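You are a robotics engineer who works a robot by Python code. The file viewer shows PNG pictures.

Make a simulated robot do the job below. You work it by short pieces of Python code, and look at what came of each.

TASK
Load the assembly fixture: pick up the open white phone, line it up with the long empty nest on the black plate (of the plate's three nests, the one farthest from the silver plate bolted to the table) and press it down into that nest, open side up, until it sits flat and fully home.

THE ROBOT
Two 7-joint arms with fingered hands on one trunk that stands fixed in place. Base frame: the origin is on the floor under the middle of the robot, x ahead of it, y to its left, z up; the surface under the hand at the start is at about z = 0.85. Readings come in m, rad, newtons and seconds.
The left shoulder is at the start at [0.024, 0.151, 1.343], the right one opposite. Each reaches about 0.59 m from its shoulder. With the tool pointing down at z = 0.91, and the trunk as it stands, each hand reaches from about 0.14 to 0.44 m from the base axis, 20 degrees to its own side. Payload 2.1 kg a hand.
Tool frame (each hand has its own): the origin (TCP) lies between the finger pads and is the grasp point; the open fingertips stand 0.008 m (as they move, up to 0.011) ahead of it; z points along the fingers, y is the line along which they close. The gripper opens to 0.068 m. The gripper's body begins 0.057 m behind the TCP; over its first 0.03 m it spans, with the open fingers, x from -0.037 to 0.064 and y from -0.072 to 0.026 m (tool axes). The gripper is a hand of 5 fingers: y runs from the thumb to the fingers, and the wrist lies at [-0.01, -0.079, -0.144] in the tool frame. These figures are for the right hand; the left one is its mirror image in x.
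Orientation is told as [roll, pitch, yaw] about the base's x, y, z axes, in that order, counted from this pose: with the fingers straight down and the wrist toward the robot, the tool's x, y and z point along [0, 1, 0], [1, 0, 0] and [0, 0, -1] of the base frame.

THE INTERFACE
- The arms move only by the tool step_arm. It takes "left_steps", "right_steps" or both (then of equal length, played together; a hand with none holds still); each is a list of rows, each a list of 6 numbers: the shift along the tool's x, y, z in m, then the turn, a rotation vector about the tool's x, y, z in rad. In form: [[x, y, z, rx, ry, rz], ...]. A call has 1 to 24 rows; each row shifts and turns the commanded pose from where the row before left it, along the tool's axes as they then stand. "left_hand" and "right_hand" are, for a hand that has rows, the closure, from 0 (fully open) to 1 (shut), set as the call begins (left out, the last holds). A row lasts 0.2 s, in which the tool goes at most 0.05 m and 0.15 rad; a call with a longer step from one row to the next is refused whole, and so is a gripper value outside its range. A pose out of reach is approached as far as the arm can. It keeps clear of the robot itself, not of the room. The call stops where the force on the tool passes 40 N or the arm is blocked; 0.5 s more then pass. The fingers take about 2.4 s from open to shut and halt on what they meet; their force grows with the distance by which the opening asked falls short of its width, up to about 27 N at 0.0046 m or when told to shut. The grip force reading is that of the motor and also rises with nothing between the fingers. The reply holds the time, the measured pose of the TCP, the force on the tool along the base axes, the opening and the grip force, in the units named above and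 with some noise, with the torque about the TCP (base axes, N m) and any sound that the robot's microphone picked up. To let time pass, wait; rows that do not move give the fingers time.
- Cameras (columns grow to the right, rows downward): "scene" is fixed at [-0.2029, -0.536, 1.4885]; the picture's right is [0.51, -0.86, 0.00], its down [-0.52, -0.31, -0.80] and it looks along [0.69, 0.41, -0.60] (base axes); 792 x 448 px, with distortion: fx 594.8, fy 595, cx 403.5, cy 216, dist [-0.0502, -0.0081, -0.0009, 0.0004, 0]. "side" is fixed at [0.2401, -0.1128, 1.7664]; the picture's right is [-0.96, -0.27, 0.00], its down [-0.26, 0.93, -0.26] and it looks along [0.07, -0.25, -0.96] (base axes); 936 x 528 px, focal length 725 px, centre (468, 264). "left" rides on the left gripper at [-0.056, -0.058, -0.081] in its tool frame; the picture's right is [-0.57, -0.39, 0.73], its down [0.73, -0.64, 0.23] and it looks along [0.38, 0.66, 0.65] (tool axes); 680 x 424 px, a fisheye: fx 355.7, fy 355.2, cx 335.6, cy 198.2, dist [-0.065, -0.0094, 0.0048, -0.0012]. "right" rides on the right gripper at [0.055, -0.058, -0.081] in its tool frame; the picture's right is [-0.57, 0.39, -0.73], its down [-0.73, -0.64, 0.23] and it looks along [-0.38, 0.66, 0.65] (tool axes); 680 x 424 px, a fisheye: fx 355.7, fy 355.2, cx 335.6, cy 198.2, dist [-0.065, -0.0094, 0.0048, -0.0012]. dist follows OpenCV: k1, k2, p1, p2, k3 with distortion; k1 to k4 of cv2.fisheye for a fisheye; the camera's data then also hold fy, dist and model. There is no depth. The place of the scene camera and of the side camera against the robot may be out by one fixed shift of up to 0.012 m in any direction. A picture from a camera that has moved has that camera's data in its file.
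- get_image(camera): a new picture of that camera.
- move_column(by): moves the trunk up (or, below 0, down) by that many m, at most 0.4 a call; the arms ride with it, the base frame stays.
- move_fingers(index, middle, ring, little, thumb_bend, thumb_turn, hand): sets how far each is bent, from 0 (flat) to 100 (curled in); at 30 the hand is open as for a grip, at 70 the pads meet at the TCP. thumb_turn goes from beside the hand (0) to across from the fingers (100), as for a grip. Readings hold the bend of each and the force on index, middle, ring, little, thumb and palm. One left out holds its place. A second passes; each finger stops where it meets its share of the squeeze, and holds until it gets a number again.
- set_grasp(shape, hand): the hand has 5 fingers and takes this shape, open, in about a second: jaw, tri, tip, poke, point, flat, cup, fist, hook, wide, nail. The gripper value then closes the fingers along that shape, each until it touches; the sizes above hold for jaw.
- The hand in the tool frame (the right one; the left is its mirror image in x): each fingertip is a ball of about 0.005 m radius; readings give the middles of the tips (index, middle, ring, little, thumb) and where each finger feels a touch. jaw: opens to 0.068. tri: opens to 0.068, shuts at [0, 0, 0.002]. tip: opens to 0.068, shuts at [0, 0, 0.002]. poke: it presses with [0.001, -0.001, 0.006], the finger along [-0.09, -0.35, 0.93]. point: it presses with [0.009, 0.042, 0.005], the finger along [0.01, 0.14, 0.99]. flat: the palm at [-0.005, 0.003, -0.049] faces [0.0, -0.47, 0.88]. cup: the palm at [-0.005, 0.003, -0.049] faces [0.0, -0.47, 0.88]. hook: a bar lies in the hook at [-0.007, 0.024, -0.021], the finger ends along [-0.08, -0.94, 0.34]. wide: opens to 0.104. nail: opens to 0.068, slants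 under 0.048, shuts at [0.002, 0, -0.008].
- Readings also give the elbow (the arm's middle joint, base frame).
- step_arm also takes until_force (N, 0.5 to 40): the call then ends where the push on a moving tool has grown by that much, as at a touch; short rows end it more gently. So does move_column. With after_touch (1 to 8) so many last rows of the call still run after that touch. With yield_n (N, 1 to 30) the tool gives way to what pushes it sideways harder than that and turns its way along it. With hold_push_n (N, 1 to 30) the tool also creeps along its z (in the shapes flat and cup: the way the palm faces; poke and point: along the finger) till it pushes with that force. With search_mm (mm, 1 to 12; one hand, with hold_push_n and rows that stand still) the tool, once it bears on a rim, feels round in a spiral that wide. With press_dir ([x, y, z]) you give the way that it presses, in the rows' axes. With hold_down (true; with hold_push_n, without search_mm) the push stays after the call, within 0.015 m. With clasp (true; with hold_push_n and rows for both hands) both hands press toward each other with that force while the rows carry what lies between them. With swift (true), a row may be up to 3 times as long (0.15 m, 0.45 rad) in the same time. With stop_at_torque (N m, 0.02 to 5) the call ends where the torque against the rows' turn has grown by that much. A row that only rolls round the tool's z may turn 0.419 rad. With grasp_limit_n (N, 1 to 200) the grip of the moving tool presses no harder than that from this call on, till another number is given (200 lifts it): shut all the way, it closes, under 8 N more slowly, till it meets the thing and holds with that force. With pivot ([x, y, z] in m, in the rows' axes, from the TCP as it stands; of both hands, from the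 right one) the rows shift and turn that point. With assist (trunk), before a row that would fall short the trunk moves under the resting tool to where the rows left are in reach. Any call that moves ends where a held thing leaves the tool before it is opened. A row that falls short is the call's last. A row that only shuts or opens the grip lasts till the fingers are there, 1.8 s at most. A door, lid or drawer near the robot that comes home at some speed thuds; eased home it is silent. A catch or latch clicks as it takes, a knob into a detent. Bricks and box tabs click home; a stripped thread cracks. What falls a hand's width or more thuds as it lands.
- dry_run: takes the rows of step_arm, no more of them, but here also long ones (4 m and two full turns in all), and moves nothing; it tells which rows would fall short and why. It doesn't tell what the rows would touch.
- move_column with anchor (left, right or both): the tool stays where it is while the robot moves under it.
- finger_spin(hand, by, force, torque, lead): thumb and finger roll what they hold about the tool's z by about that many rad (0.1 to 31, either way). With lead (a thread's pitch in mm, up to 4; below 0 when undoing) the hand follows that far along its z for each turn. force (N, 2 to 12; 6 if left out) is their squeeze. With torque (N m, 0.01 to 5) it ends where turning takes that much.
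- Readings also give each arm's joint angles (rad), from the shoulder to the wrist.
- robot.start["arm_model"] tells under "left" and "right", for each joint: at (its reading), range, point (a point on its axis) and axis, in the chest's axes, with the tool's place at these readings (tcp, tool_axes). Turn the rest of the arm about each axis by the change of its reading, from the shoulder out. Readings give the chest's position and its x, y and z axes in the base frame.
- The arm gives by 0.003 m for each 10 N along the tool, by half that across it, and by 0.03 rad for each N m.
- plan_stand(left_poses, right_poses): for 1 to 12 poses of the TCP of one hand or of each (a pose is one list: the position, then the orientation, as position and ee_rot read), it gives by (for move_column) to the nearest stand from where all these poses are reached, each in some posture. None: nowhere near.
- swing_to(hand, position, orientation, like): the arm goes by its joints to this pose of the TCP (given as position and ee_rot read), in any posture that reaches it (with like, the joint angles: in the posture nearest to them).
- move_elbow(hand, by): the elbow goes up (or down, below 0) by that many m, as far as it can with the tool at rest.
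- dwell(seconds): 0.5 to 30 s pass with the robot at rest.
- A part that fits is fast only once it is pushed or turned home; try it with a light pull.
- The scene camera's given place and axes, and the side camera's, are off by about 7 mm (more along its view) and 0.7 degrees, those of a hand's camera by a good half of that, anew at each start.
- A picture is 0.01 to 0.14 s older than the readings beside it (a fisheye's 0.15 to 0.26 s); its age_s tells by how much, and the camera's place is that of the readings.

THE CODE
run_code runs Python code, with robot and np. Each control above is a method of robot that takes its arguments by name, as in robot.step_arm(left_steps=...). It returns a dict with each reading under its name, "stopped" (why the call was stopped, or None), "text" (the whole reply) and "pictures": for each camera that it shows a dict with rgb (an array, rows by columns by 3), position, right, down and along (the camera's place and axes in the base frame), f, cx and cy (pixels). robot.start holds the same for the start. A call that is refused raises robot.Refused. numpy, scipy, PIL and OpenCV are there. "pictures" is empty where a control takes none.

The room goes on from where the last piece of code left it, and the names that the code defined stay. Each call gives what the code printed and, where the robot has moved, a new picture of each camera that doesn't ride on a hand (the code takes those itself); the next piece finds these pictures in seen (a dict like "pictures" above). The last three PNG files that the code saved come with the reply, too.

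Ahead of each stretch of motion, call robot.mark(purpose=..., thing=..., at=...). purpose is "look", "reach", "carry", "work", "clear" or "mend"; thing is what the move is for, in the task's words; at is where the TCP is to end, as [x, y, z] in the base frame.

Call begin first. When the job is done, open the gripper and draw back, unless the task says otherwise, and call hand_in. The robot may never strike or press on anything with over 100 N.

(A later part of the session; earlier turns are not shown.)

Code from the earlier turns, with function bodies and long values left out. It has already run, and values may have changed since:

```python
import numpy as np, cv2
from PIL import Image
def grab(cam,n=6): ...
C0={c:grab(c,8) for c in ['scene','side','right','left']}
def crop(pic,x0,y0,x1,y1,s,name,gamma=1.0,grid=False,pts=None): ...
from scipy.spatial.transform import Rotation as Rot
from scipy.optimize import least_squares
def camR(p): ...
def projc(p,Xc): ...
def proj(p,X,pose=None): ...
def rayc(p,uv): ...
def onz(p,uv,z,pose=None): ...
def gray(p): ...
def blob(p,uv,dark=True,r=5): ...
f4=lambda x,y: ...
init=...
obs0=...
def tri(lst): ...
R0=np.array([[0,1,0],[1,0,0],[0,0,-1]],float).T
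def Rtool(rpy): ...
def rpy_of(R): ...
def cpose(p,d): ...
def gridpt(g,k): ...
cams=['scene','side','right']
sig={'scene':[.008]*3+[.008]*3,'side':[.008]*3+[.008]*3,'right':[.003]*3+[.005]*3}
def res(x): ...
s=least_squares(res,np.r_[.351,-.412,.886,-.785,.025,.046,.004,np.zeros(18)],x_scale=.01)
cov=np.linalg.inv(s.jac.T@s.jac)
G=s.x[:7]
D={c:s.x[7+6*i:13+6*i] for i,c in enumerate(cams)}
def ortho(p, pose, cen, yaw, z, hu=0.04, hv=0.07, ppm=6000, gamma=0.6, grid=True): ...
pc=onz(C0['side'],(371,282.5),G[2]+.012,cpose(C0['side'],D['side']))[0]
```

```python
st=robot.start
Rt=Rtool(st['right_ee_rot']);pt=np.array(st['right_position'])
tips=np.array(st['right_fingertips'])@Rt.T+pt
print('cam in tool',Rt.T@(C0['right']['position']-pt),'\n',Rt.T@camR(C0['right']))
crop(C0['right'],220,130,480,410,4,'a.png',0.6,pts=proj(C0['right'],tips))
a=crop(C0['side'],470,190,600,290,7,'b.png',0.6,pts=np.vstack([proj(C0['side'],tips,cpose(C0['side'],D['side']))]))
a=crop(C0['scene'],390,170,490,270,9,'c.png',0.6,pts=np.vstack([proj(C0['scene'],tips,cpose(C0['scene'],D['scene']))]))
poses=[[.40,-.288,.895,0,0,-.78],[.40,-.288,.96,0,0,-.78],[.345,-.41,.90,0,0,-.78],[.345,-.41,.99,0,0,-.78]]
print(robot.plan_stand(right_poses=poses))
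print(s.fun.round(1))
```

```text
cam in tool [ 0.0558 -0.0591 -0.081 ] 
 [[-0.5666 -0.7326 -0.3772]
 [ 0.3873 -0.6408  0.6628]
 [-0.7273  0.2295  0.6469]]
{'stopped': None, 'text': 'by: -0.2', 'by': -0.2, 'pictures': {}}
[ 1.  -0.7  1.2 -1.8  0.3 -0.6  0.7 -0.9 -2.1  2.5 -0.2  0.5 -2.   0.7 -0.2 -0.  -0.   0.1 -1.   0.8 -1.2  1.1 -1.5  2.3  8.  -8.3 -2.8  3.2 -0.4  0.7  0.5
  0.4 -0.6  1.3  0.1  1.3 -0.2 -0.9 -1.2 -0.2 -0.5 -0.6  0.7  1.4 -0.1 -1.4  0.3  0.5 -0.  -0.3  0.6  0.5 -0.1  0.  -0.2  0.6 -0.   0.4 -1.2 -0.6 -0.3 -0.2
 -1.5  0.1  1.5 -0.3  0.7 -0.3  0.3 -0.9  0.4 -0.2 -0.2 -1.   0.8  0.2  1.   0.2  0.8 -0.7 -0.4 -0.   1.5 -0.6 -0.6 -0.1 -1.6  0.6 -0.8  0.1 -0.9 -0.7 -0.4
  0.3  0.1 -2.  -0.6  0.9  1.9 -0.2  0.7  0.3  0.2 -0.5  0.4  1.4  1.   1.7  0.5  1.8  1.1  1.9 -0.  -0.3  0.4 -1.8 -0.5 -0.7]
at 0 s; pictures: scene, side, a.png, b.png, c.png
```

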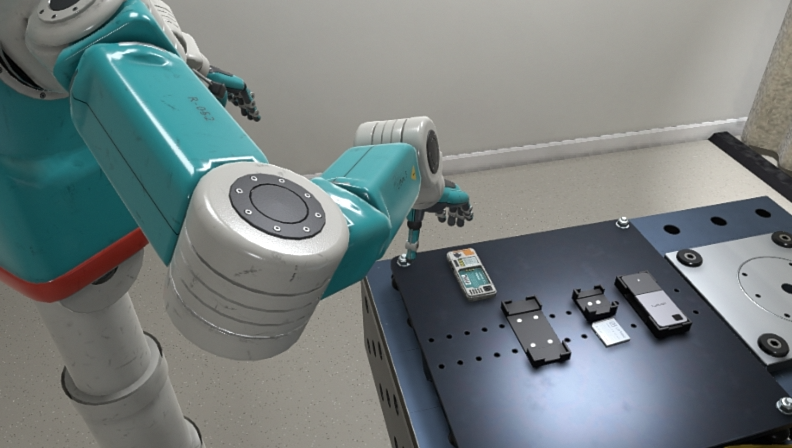

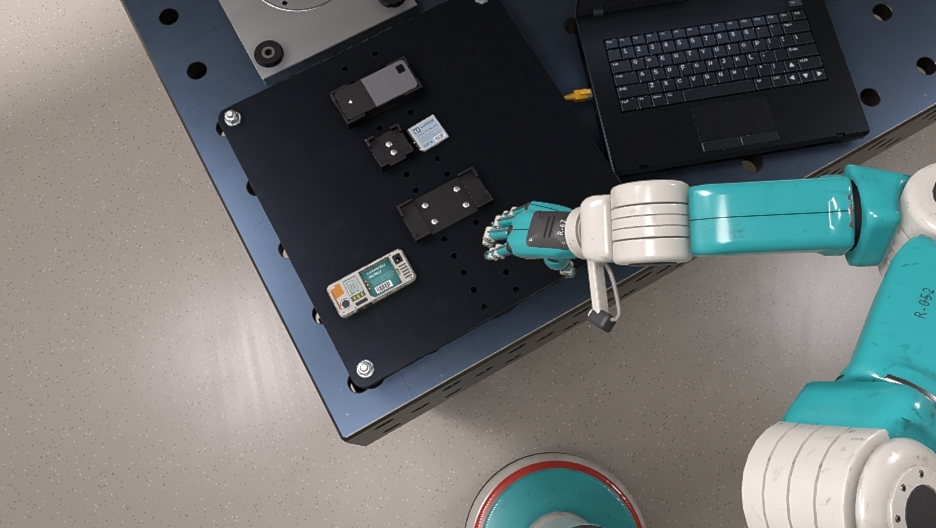

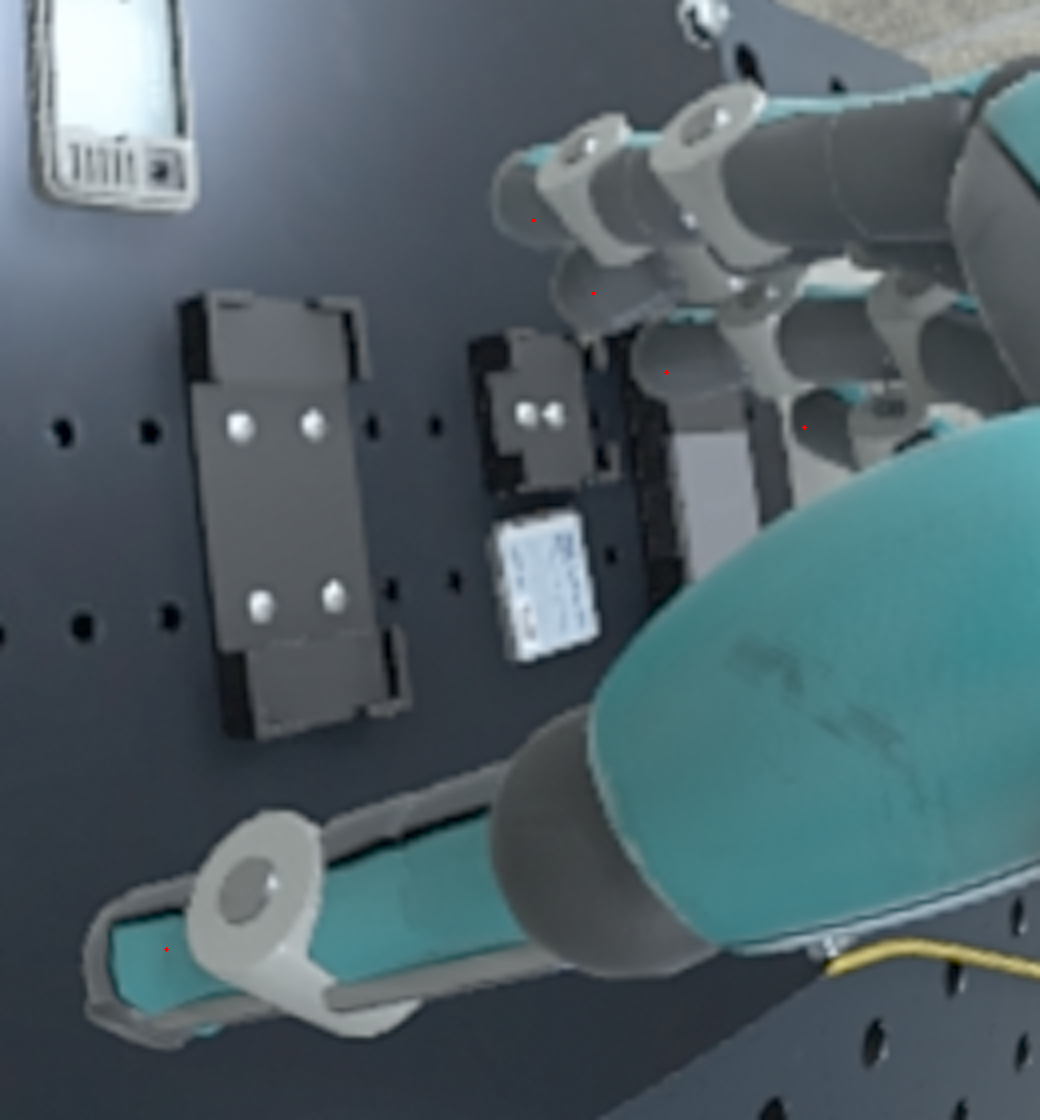

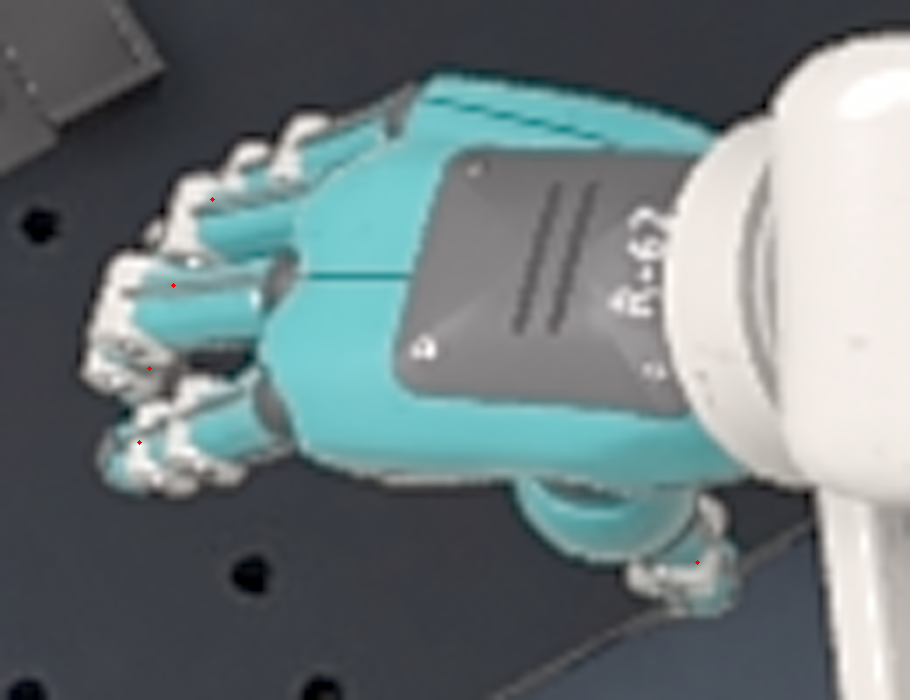

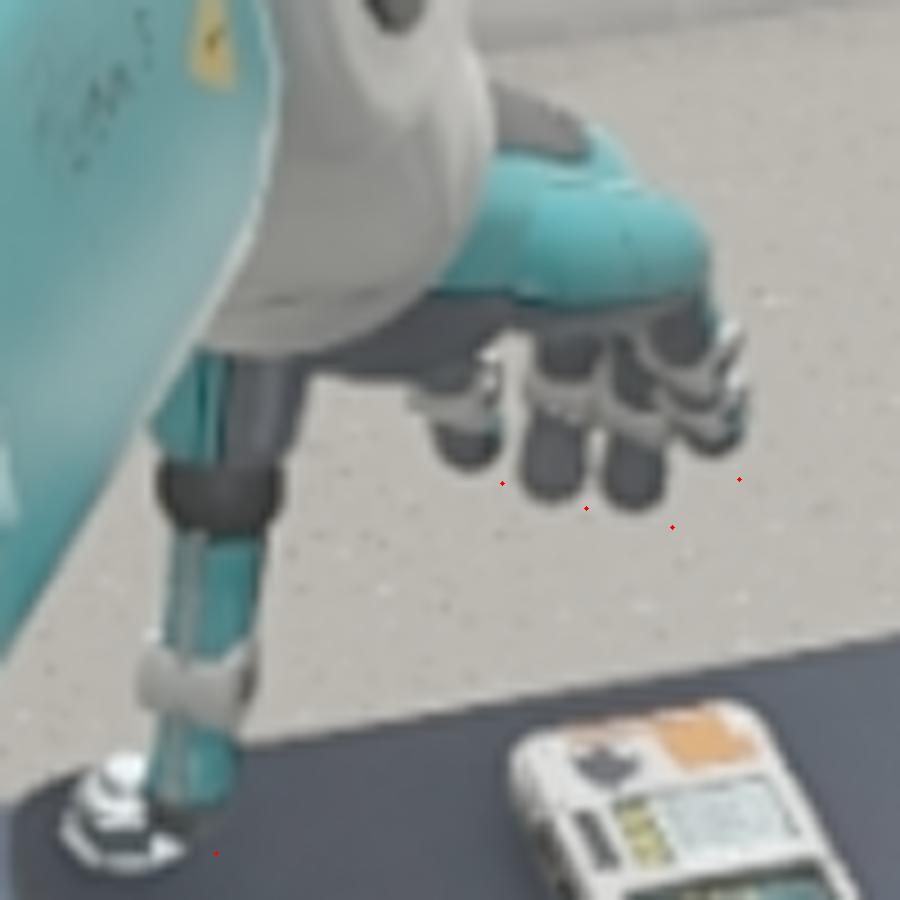

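```python
def un(x0,y0,s): return lambda x,y:np.array([(x+.5)/s-.5+x0,(y+.5)/s-.5+y0])
fa=un(390,170,9);fb=un(220,130,4);fc=un(470,190,7)
tipobs={'scene':{0:fa(467,438),1:fa(553,470),2:fa(635,480),3:fa(712,427),4:fa(183,808)},
'right':{0:fb(541,199),1:fb(602,287),2:fb(680,357),3:fb(830,427),4:fb(158,972)},
'side':{0:fc(135,458),4:fc(700,580)}}
obs0['scene'].pop(('B',7),None)
def res(x):
    g=x[:7];r=[]
    for i,c in enumerate(cams):
        d=x[7+6*i:13+6*i];ps=cpose(C0[c],d)
        ks=list(obs0[c]);X=np.array([gridpt(g,k) for k in ks])
        w=np.array([.5 if k[0][0]=='S' else .15 for k in ks])[:,None]
        r.append(((proj(C0[c],X,ps)-np.array([obs0[c][k] for k in ks]))/w).ravel());r.append(d/np.array(sig[c]))
        ks=list(tipobs[c]);r.append(((proj(C0[c],tips[ks],ps)-np.array([tipobs[c][k] for k in ks]))/(2.0 if c=='right' else .8)).ravel())
    return np.concatenate(r)
s=least_squares(res,s.x,x_scale=.01)
cov=np.linalg.inv(s.jac.T@s.jac)
print(s.cost,len(s.fun),s.x[:7],np.sqrt(np.diag(cov))[:7]);print(s.x[7:].reshape(3,6))
G=s.x[:7];D={c:s.x[7+6*i:13+6*i] for i,c in enumerate(cams)}
pc=onz(C0['side'],(371,282.5),G[2]+.012,cpose(C0['side'],D['side']))[0];print(pc)
print(s.fun.round(1))
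def rows_between(p0,Ra,wps):
    rows=[];p=np.array(p0,float);R=Ra
    for q,Rq in wps:
        rows.append(list(R.T@(np.array(q)-p))+list(Rot.from_matrix(R.T@Rq).as_rotvec()));p=np.array(q,float);R=Rq
    return [[float(a) for a in r] for r in rows]
Rg=Rtool([0,0,-.78])
rw=rows_between(pt,Rt,[([.40,-.288,.96],Rg),([.40,-.288,.90],Rg),([.40,-.288,.95],Rg),([.345,-.41,.95],Rg),([.345,-.41,.905],Rg)])
print(robot.dry_run(right_steps=rw)['text'])
for z in [.90,.91,.93]:
  print(z,robot.plan_stand(right_poses=[[pc[0],pc[1],z,0,0,-.78],[G[0],G[1],z,0,0,-.78]])['text'])
```

```text
43.30110355913334 140 [ 0.3421 -0.4127  0.8962 -0.7809  0.0247  0.045   0.0036] [0.0012 0.0009 0.0016 0.0032 0.0002 0.0003 0.0003]
[[ 0.001   0.0057 -0.0078  0.0104 -0.0023 -0.0009]
 [ 0.0097 -0.0011  0.0099  0.001   0.001  -0.0043]
 [-0.0004 -0.0001  0.0055 -0.0116 -0.0032 -0.0052]]
[ 0.3992 -0.2902  0.9082]
[-0.3  0.4  0.3 -1.  -0.2 -0.2  0.6 -0.9 -1.8  2.2  0.9 -0.8 -0.7 -0.8 -0.3 -0.1  0.4 -0.4 -0.1 -0.1  0.2 -0.2  0.3  0.7  0.2  0.1 -0.3  0.7  0.7  0.3 -0.
  0.8  0.8  0.7  0.1  0.7 -1.   1.3 -0.3 -0.1  0.4  0.5  0.1 -0.5  0.7  0.6 -0.8  0.9 -0.2 -0.3  0.5  1.5 -0.2 -1.3  0.2  0.5 -0.1 -0.3  0.5  0.6 -0.   0.2
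 -0.1  0.9  0.   0.3 -1.2 -0.7 -0.3 -0.5 -1.4 -0.1  1.6 -0.4  0.7 -0.1  0.3 -0.7  0.4 -0.2 -0.2 -1.   1.2 -0.1  1.2  0.1  0.1 -0.5  0.8  0.1 -0.  -0.3 -0.2
  0.2  1.7 -0.5 -0.4  0.  -1.3  0.7 -0.5  0.1 -0.5 -0.9 -0.5  0.4 -0.1 -2.  -0.8  0.9  1.6 -0.3  0.4  0.2  0.  -0.7  0.2  1.5  0.8  1.7  0.1  1.8  0.8  1.9
 -0.1 -0.   1.8 -2.3 -0.6 -1.   0.5  0.5  0.5 -1.   0.1  0.5 -0.7 -0.9 -0.1 -0.4]
right hand would fall short: row 2, 5 (row 2: the arm is stretched; short by 0.026 m and 0.0 rad; the last pose is in reach with the trunk moved by -0.1 m; with assist the robot looks for a place from which the rows are in reach)
right fingertips at the last pose, as now bent (base frame): [[0.374, -0.433, 0.904], [0.367, -0.441, 0.903], [0.359, -0.449, 0.906], [0.351, -0.455, 0.918], [0.316, -0.381, 0.905]]
0.9 by: -0.2
0.91 by: -0.2
0.93 by: -0.2
at 0 s; pictures: scene, side
```

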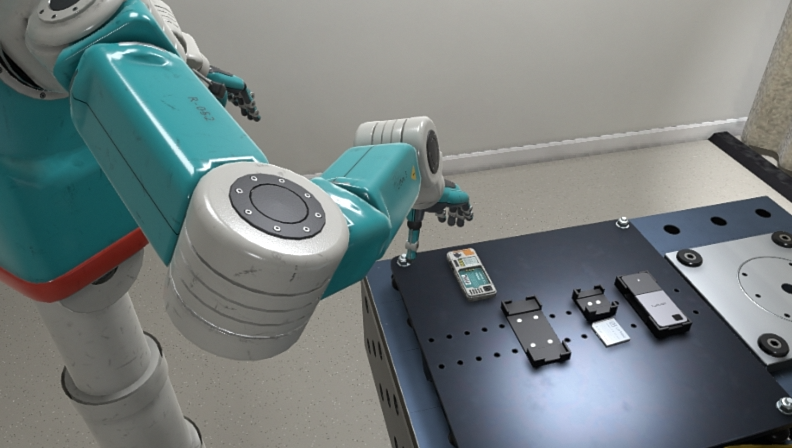

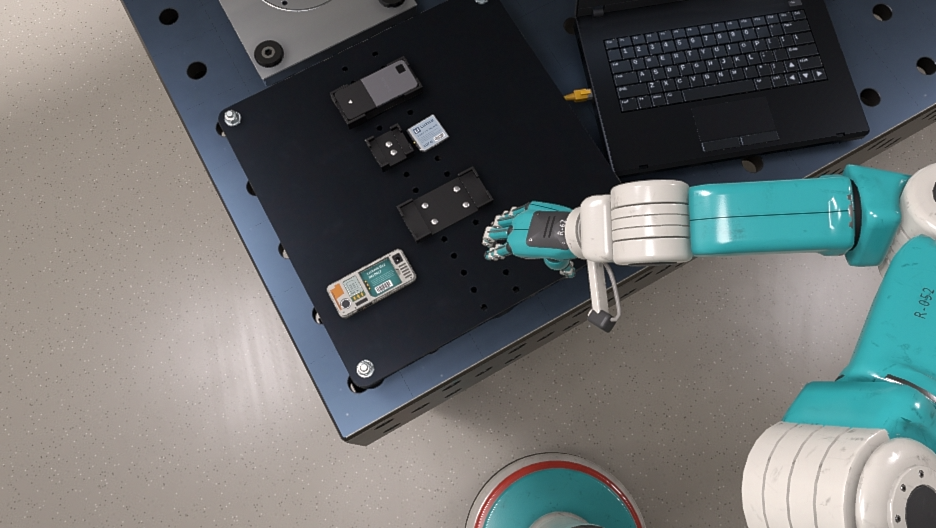

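```python
last=robot.start
def pose_now(): return np.array(last['right_position']),Rtool(last['right_ee_rot'])
def line(p1,R1,n,p0=None,Ra=None,ease=True):
    if p0 is None: p0,Ra=pose_now()
    rv=Rot.from_matrix(Ra.T@R1).as_rotvec();w=[]
    for i in range(1,n+1):
        t=i/n
        if ease: t=t*t*(3-2*t)
        w.append((p0+(np.array(p1)-p0)*t,Ra@Rot.from_rotvec(rv*t).as_matrix()))
    return rows_between(p0,Ra,w)
def show(r):
    print('stopped:',r['stopped'])
    print('\n'.join(l for l in r['text'].split('\n') if not l.startswith('left')))
robot.mark(purpose='reach',thing='open white phone',at=[.399,-.290,.908])
rw=line([.399,-.290,1.085],Rg,9)
d=robot.dry_run(right_steps=rw)['text'];print(d)
if 'fall short' not in d or 'no row' in d.lower():
    last=robot.step_arm(right_steps=rw,right_hand=0);show(last)
    S1=last;C1={c:grab(c,6) for c in ['scene','side','right']}
    crop(C1['right'],0,0,680,424,2,'a.png',.7)
```

```text
every row is in reach
right fingertips at the last pose, as now bent (base frame): [[0.428, -0.312, 1.084], [0.421, -0.321, 1.083], [0.413, -0.329, 1.086], [0.404, -0.335, 1.098], [0.37, -0.261, 1.085]]
stopped: None
time: 2.9
right_position: [0.3958, -0.2898, 1.0871]
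right_ee_rot: [-0.004, 0.002, -0.781]
right_force: [0.2, 0.2, -0.4]
right_torque: [-0.03, 0.0, -0.01]
right_width: 0.0678
right_grasp_force: 0.0
right_shape: jaw
right_bend: [30.0, 30.0, 30.0, 30.0, 30.0, 97.0]
right_finger forces: [0.0, 0.0, 0.0, 0.1, 0.1, 0.0]
right_fingertips: [[0.0039, 0.0381, 0.0019], [-0.0069, 0.0396, 0.0025], [-0.0186, 0.0394, 0.0006], [-0.0285, 0.0367, -0.0132], [-0.0003, -0.0389, 0.002]]
right_joint angles: [0.565, 0.709, -0.452, 1.541, 0.264, -1.473, 1.072]
right_elbow: [0.1358, -0.2844, 1.2082]
right joints allow a turn about the tool's z of: [1.222, -1.92]
trunk travel left (down, up): [-0.582, 0.322]
chest position: [0.008, -0.0019, 1.3421]
chest axes: [[0.9998, 0.0001, -0.0197], [0.0, 1.0, 0.0016], [0.0197, -0.0016, 0.9998]]
at 3 s; pictures: scene, side, a.png
```

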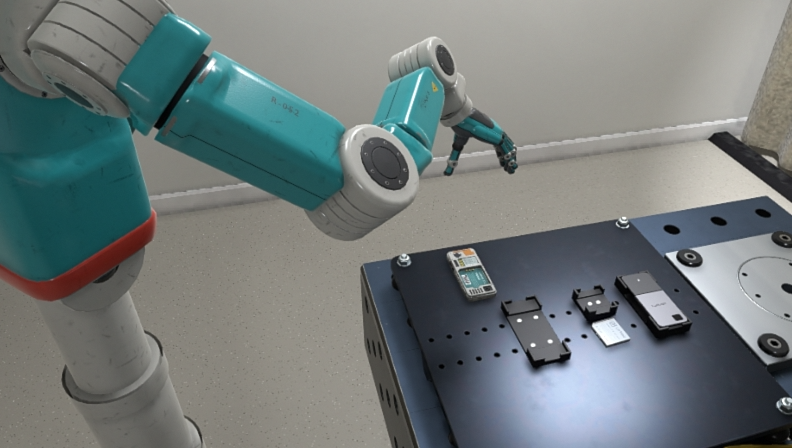

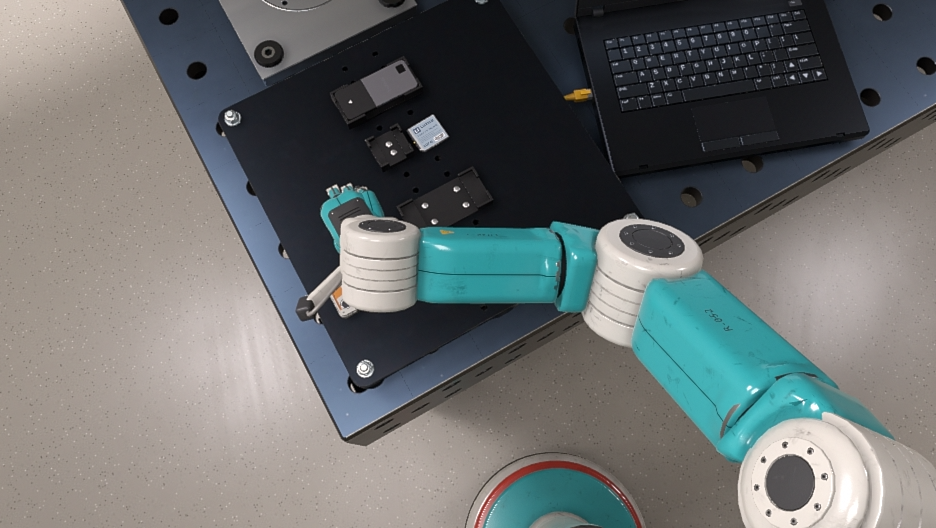

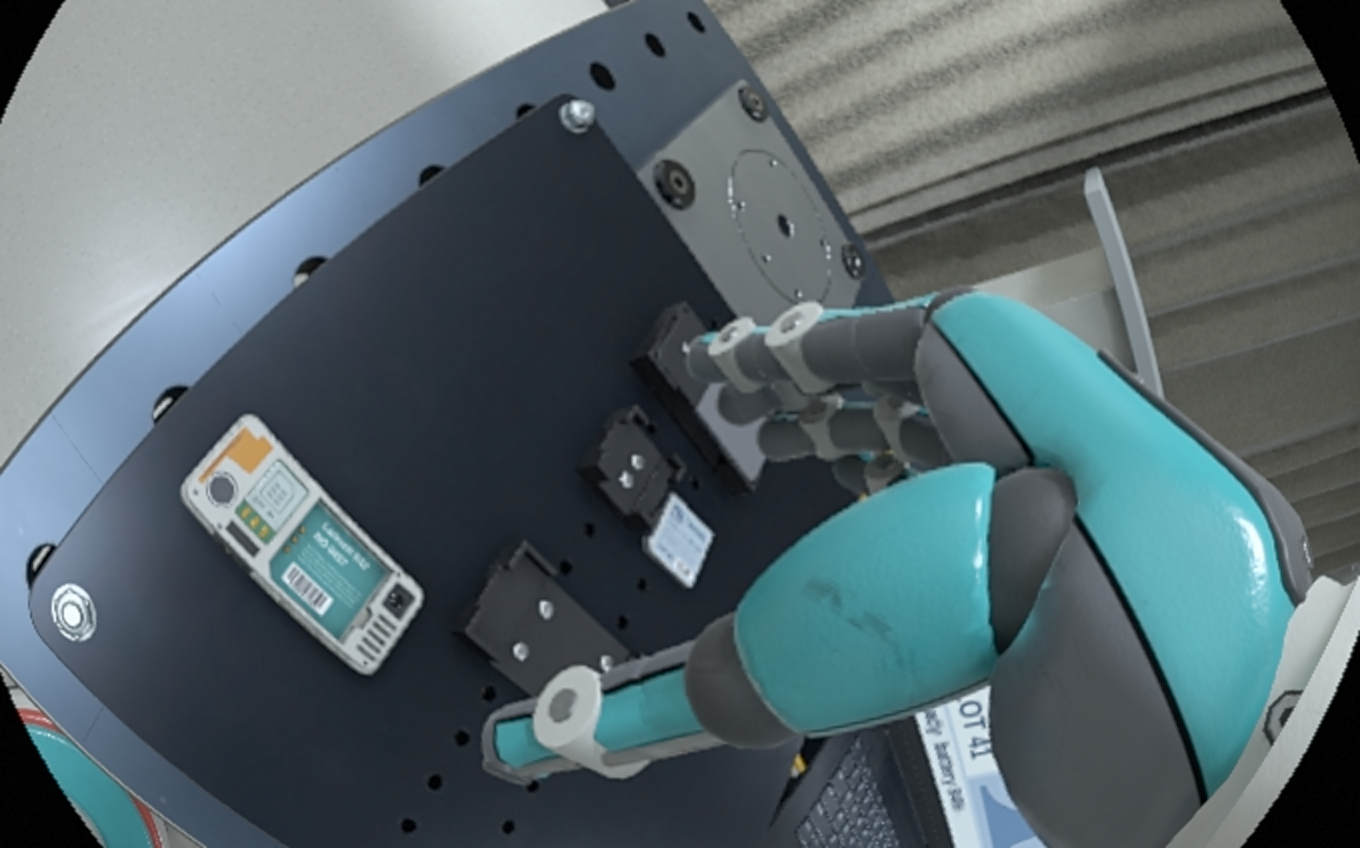

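```python
print(C1['right']['position'], pose_now()[0]+pose_now()[1]@np.array([0.0558,-0.0591,-0.081]))
q=onz(C1['right'],np.array([[247,413],[425,600],[370,676],[180,490]])/2,G[2]+.011,cpose(C1['right'],D['right']));print(q,q.mean(0))
last=robot.move_column(by=-0.13);show(last)
S2=last;C2={c:grab(c,6) for c in ['scene','side','right']}
print(C2['right']['position'], pose_now()[0]+pose_now()[1]@np.array([0.0558,-0.0591,-0.081]))
a=crop(C2['right'],0,0,680,424,2,'a.png',.7)
```

```text
[ 0.3955 -0.208   1.1679] [ 0.3935 -0.2084  1.168 ]
[[ 0.4514 -0.2694  0.9072]
 [ 0.3794 -0.3411  0.9072]
 [ 0.3515 -0.3118  0.9072]
 [ 0.4224 -0.2412  0.9072]] [ 0.4012 -0.2909  0.9072]
stopped: None
time: 5.1
right_position: [0.398, -0.2885, 0.958]
right_ee_rot: [-0.004, 0.0, -0.781]
right_force: [-0.1, 0.0, 0.3]
right_torque: [0.0, 0.01, 0.0]
right_width: 0.0678
right_grasp_force: 0.2
right_shape: jaw
right_bend: [30.0, 30.0, 30.0, 30.0, 30.0, 97.0]
right_finger forces: [0.0, 0.0, 0.0, 0.0, 0.1, 0.1]
right_fingertips: [[0.0039, 0.0381, 0.0019], [-0.0069, 0.0396, 0.0025], [-0.0186, 0.0394, 0.0006], [-0.0285, 0.0367, -0.0132], [-0.0003, -0.0389, 0.002]]
right_joint angles: [0.489, 0.503, -0.147, 1.581, 0.056, -1.527, 0.836]
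right_elbow: [0.1361, -0.2519, 1.0492]
trunk travel left (down, up): [-0.452, 0.452]
chest position: [0.014, -0.0013, 1.2126]
chest axes: [[0.9988, 0.0001, -0.049], [0.0, 1.0, 0.0014], [0.049, -0.0014, 0.9988]]
[ 0.3955 -0.2085  1.0372] [ 0.3955 -0.207   1.0388]
at 5 s; pictures: scene, side, a.png
```

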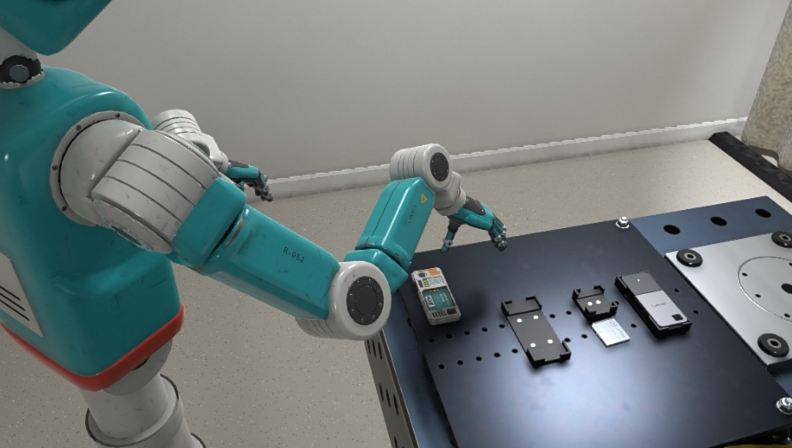

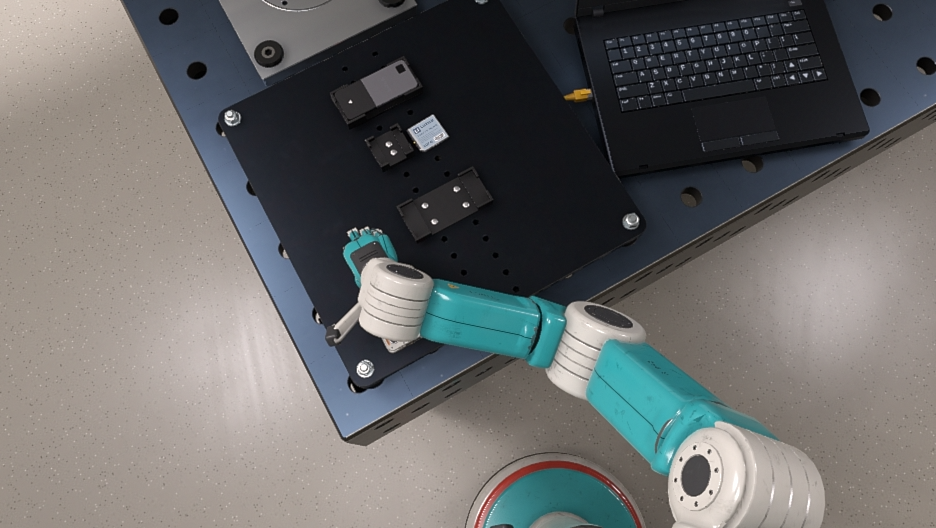

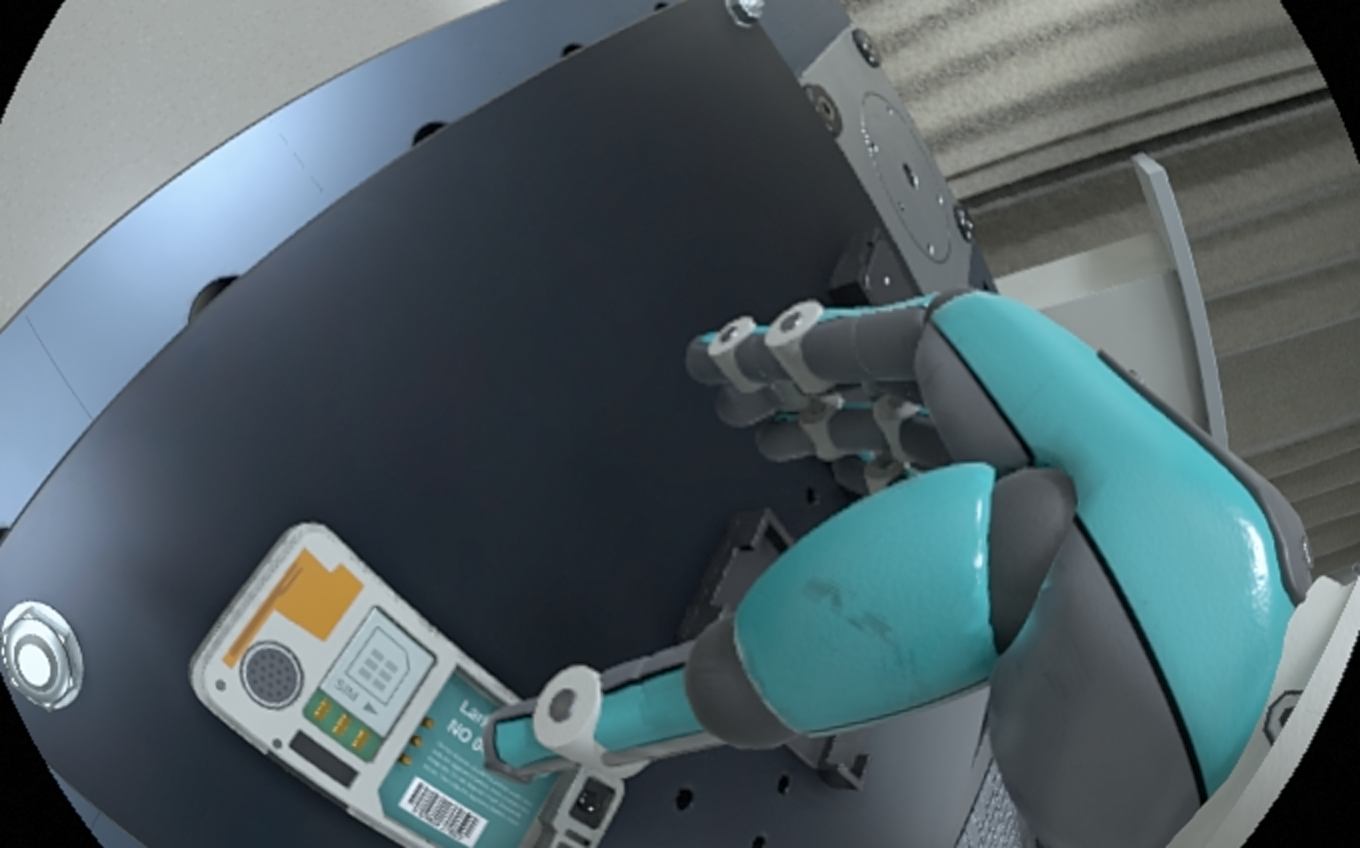

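```python
print(last['text'][-400:])
C2b={c:grab(c,8) for c in ['scene','side','right','left']}
for c in ['scene','side','right']:
    d=np.abs(gray(C2b[c])-gray(C2[c]));print(c,d.max(),(d>20).sum())
print(C2b['right']['position'],C2['right']['position'])
a=np.hstack([crop(C['scene'],390,235,520,335,4,'t.png',.7) for C in (C1,C2,C2b)]);Image.fromarray(a).save('a.png')
pc2=onz(C2b['scene'],(435,295),G[2]+.012,cpose(C2b['scene'],D['scene']))[0];print(pc2,pc2-pc)
Image.fromarray(np.vstack([ortho(C2b[c],cpose(C2b[c],D[c]),pc2,G[3],G[2]+.012,gamma=1) for c in cams])).save('b.png')
a=crop(C2b['left'],0,0,680,424,1,'c.png',.7)
```

```text
0.0019], [-0.0069, 0.0396, 0.0025], [-0.0186, 0.0394, 0.0006], [-0.0285, 0.0367, -0.0132], [-0.0003, -0.0389, 0.002]]
right_joint angles: [0.489, 0.503, -0.147, 1.581, 0.056, -1.527, 0.836]
right_elbow: [0.1361, -0.2519, 1.0492]
trunk travel left (down, up): [-0.452, 0.452]
chest position: [0.014, -0.0013, 1.2126]
chest axes: [[0.9988, 0.0001, -0.049], [0.0, 1.0, 0.0014], [0.049, -0.0014, 0.9988]]
scene 28.749996 171
side 1.8472214 0
right 6.8333435 0
[ 0.3955 -0.2085  1.0372] [ 0.3955 -0.2085  1.0372]
[ 0.3266 -0.2713  0.9082] [-0.0726  0.0189  0.    ]
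at 5 s; pictures: a.png, b.png, c.png
```

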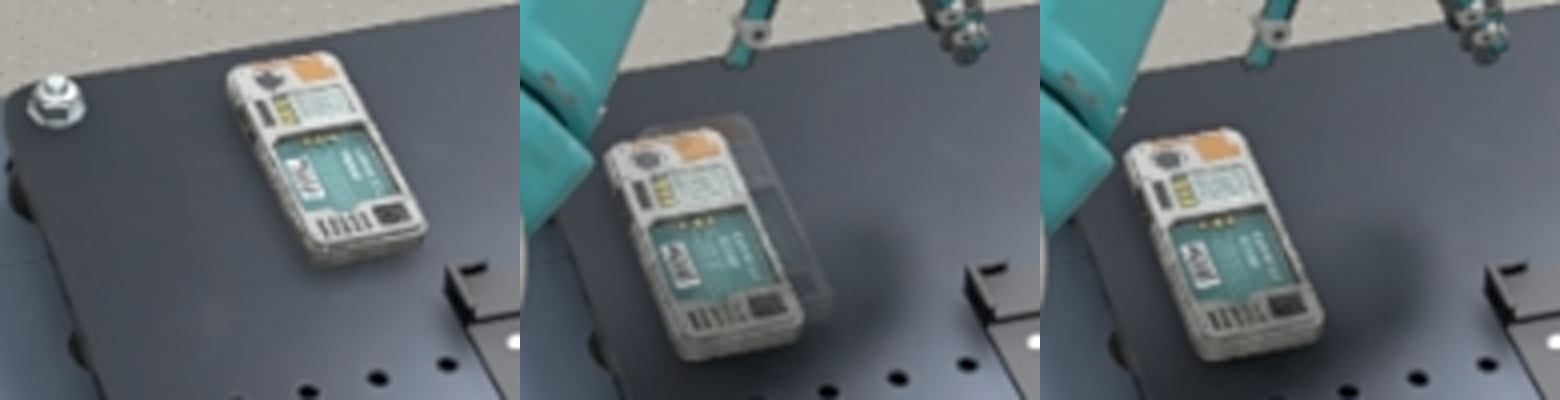

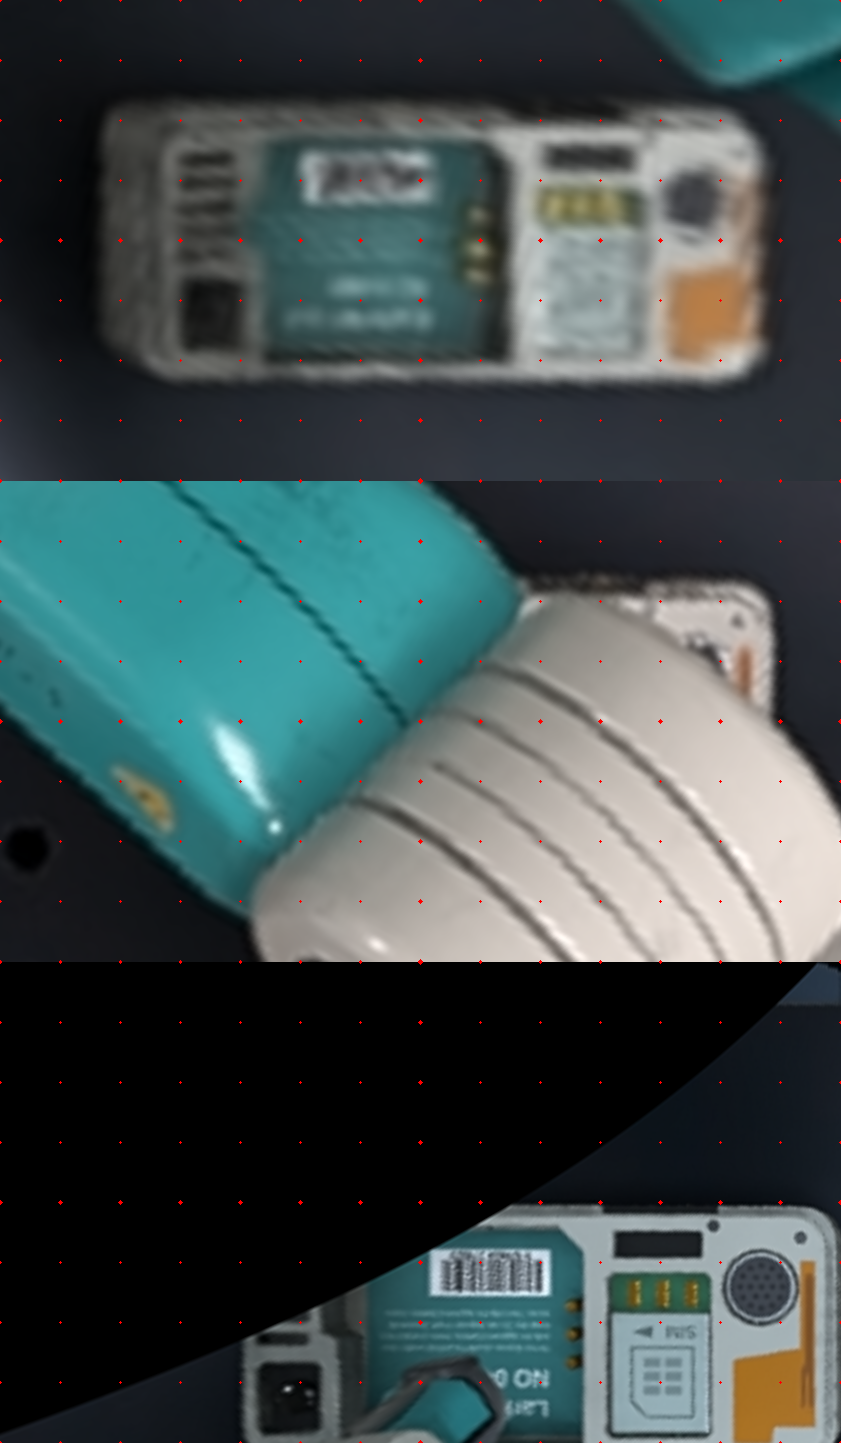

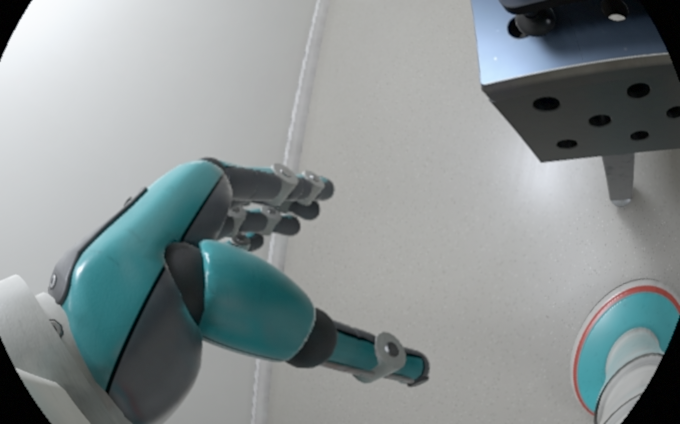

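```python
print({c:C2b[c]['age_s'] for c in C2b})
last=robot.dwell(seconds=1.0);show(last)
S3=last;C3={c:grab(c,8) for c in ['scene','side','right']}
print(C3['right']['position'])
Image.fromarray(np.vstack([ortho(C3[c],cpose(C3[c],D[c]),pc2,G[3],G[2]+.012,gamma=1) for c in cams])).save('b.png')
a=crop(C3['right'],0,0,680,424,2,'a.png',.7)
```

```text
{'scene': 0.077, 'side': 0.069, 'right': 0.217, 'left': 0.209}
stopped: None
time: 6.2
right_position: [0.3983, -0.2888, 0.9555]
right_ee_rot: [-0.004, 0.002, -0.781]
right_force: [-0.7, 0.9, -0.4]
right_mean force: [0.13, 0.3, 0.07]
right_torque: [0.03, 0.03, -0.03]
right_width: 0.0678
right_grasp_force: 0.1
right_shape: jaw
right_bend: [30.0, 30.0, 30.0, 30.0, 30.0, 97.0]
right_finger forces: [0.0, 0.0, 0.0, 0.1, 0.0, 0.0]
right_fingertips: [[0.0039, 0.0381, 0.0019], [-0.0069, 0.0396, 0.0025], [-0.0186, 0.0394, 0.0006], [-0.0285, 0.0367, -0.0132], [-0.0003, -0.0389, 0.002]]
right_joint angles: [0.489, 0.503, -0.148, 1.578, 0.056, -1.525, 0.836]
right_elbow: [0.1361, -0.2519, 1.0492]
trunk travel left (down, up): [-0.452, 0.452]
chest position: [0.0141, -0.0013, 1.2125]
chest axes: [[0.9988, 0.0001, -0.049], [0.0, 1.0, 0.0015], [0.049, -0.0015, 0.9988]]
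[ 0.3957 -0.2085  1.037 ]
at 6 s; pictures: scene, side, b.png, a.png
```

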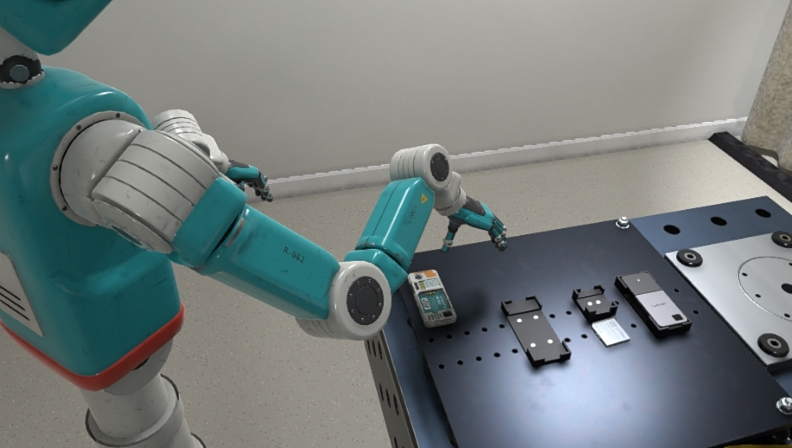

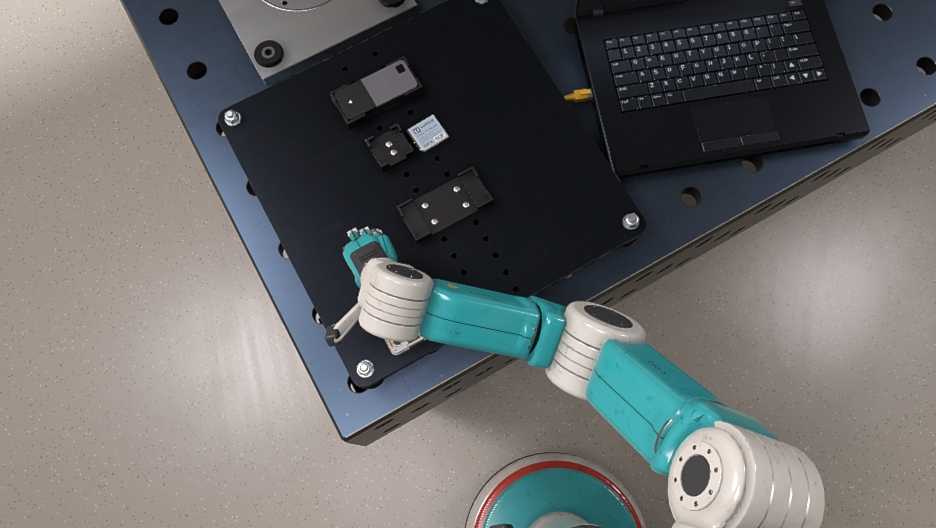

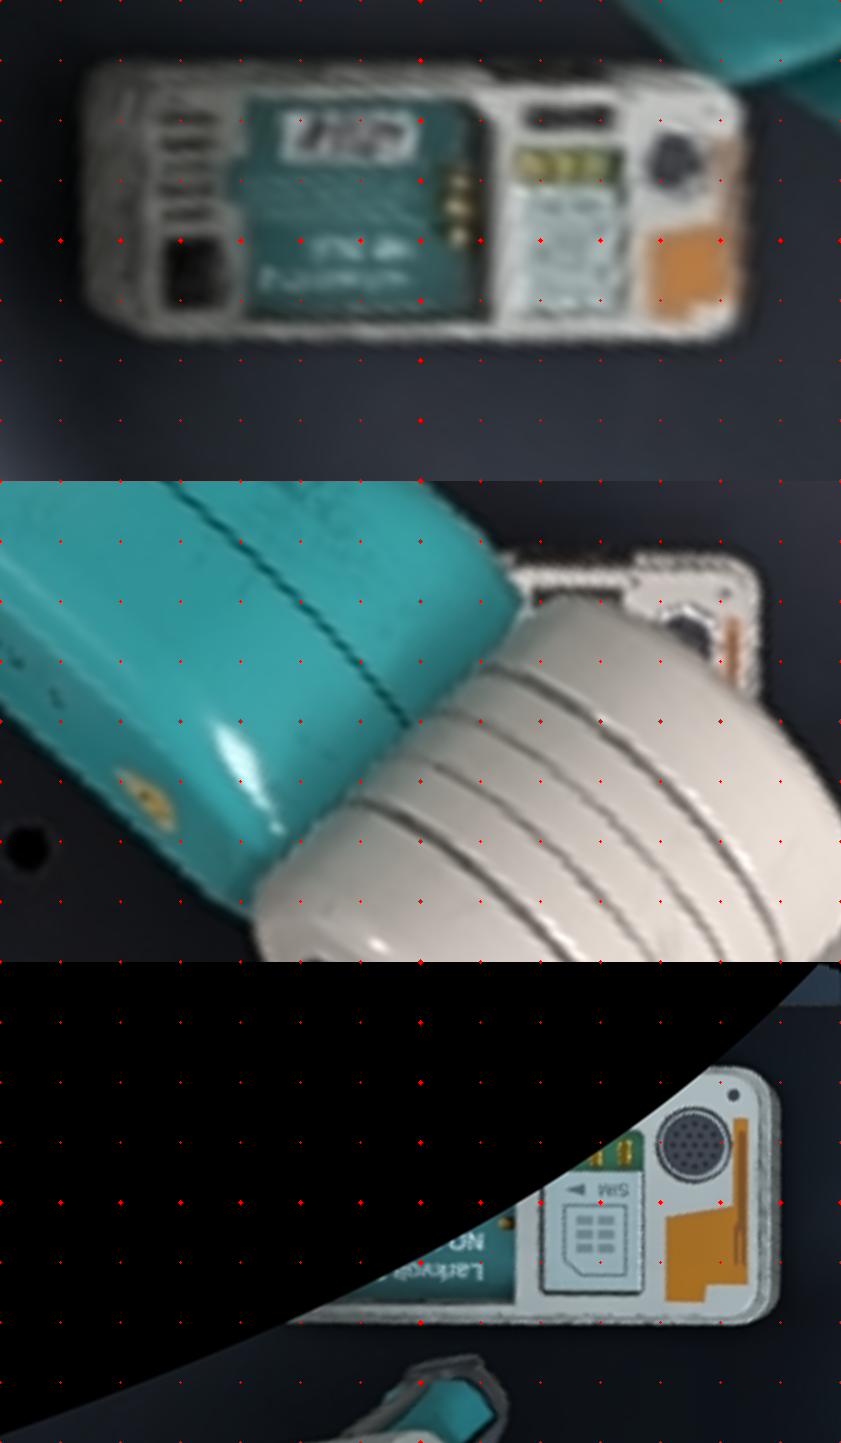

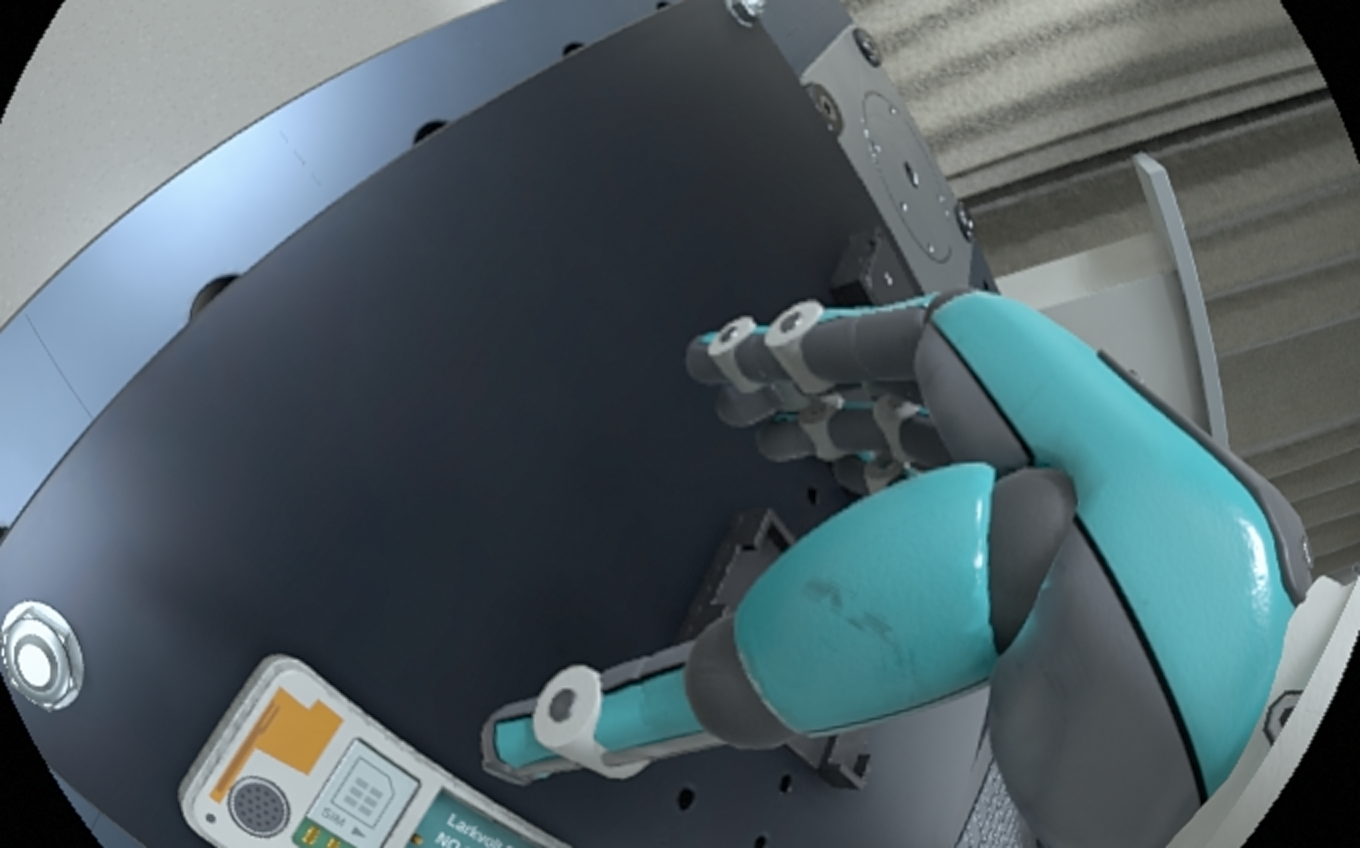

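```python
def autoobs(p,pose,keys,r=6):
    o={}
    for k in keys:
        uv=proj(p,gridpt(G,k),pose)[0]
        try: b=blob(p,uv,dark=k[0][0]!='S',r=r)
        except Exception as e: print(k,'fail');continue
        print(k,uv.round(1),(b-uv).round(1)); o[k]=b
    return o
o1=autoobs(C1['right'],cpose(C1['right'],D['right']),[('A',1),('A',2),('A',3),('A',4),('A',8),('B',2),('B',7),('B',8),('SA',5),('SA',6)])
o3=autoobs(C3['right'],cpose(C3['right'],D['right']),[('A',2),('B',3),('A',8)],r=8)
```

```text
('A', 1) [203.8 414.7] [-0.1 -2.3]
('A', 2) [216.9 393.1] [ 0.2 -2.4]
('A', 3) [230.3 371.2] [ 0.2 -2.5]
('A', 4) [243.7 349.2] [ 0.7 -2.6]
('A', 8) [293.7 267. ] [ 0.7 -2.7]
('B', 2) [253.6 415.2] [ 0.2 -2.2]
('B', 7) [310.2 313.3] [ 0.5 -2.3]
('B', 8) [320.3 294.5] [ 0.2 -2.6]
('SA', 5) [259.2 327.8] [ 0.3 -2.5]
('SA', 6) [272.  306.5] [ 0.2 -2.4]
('A', 2) fail
('B', 3) fail
('A', 8) [407.4 251.4] [-1.8 -4. ]
at 6 s; pictures: none, as the robot has not moved
```

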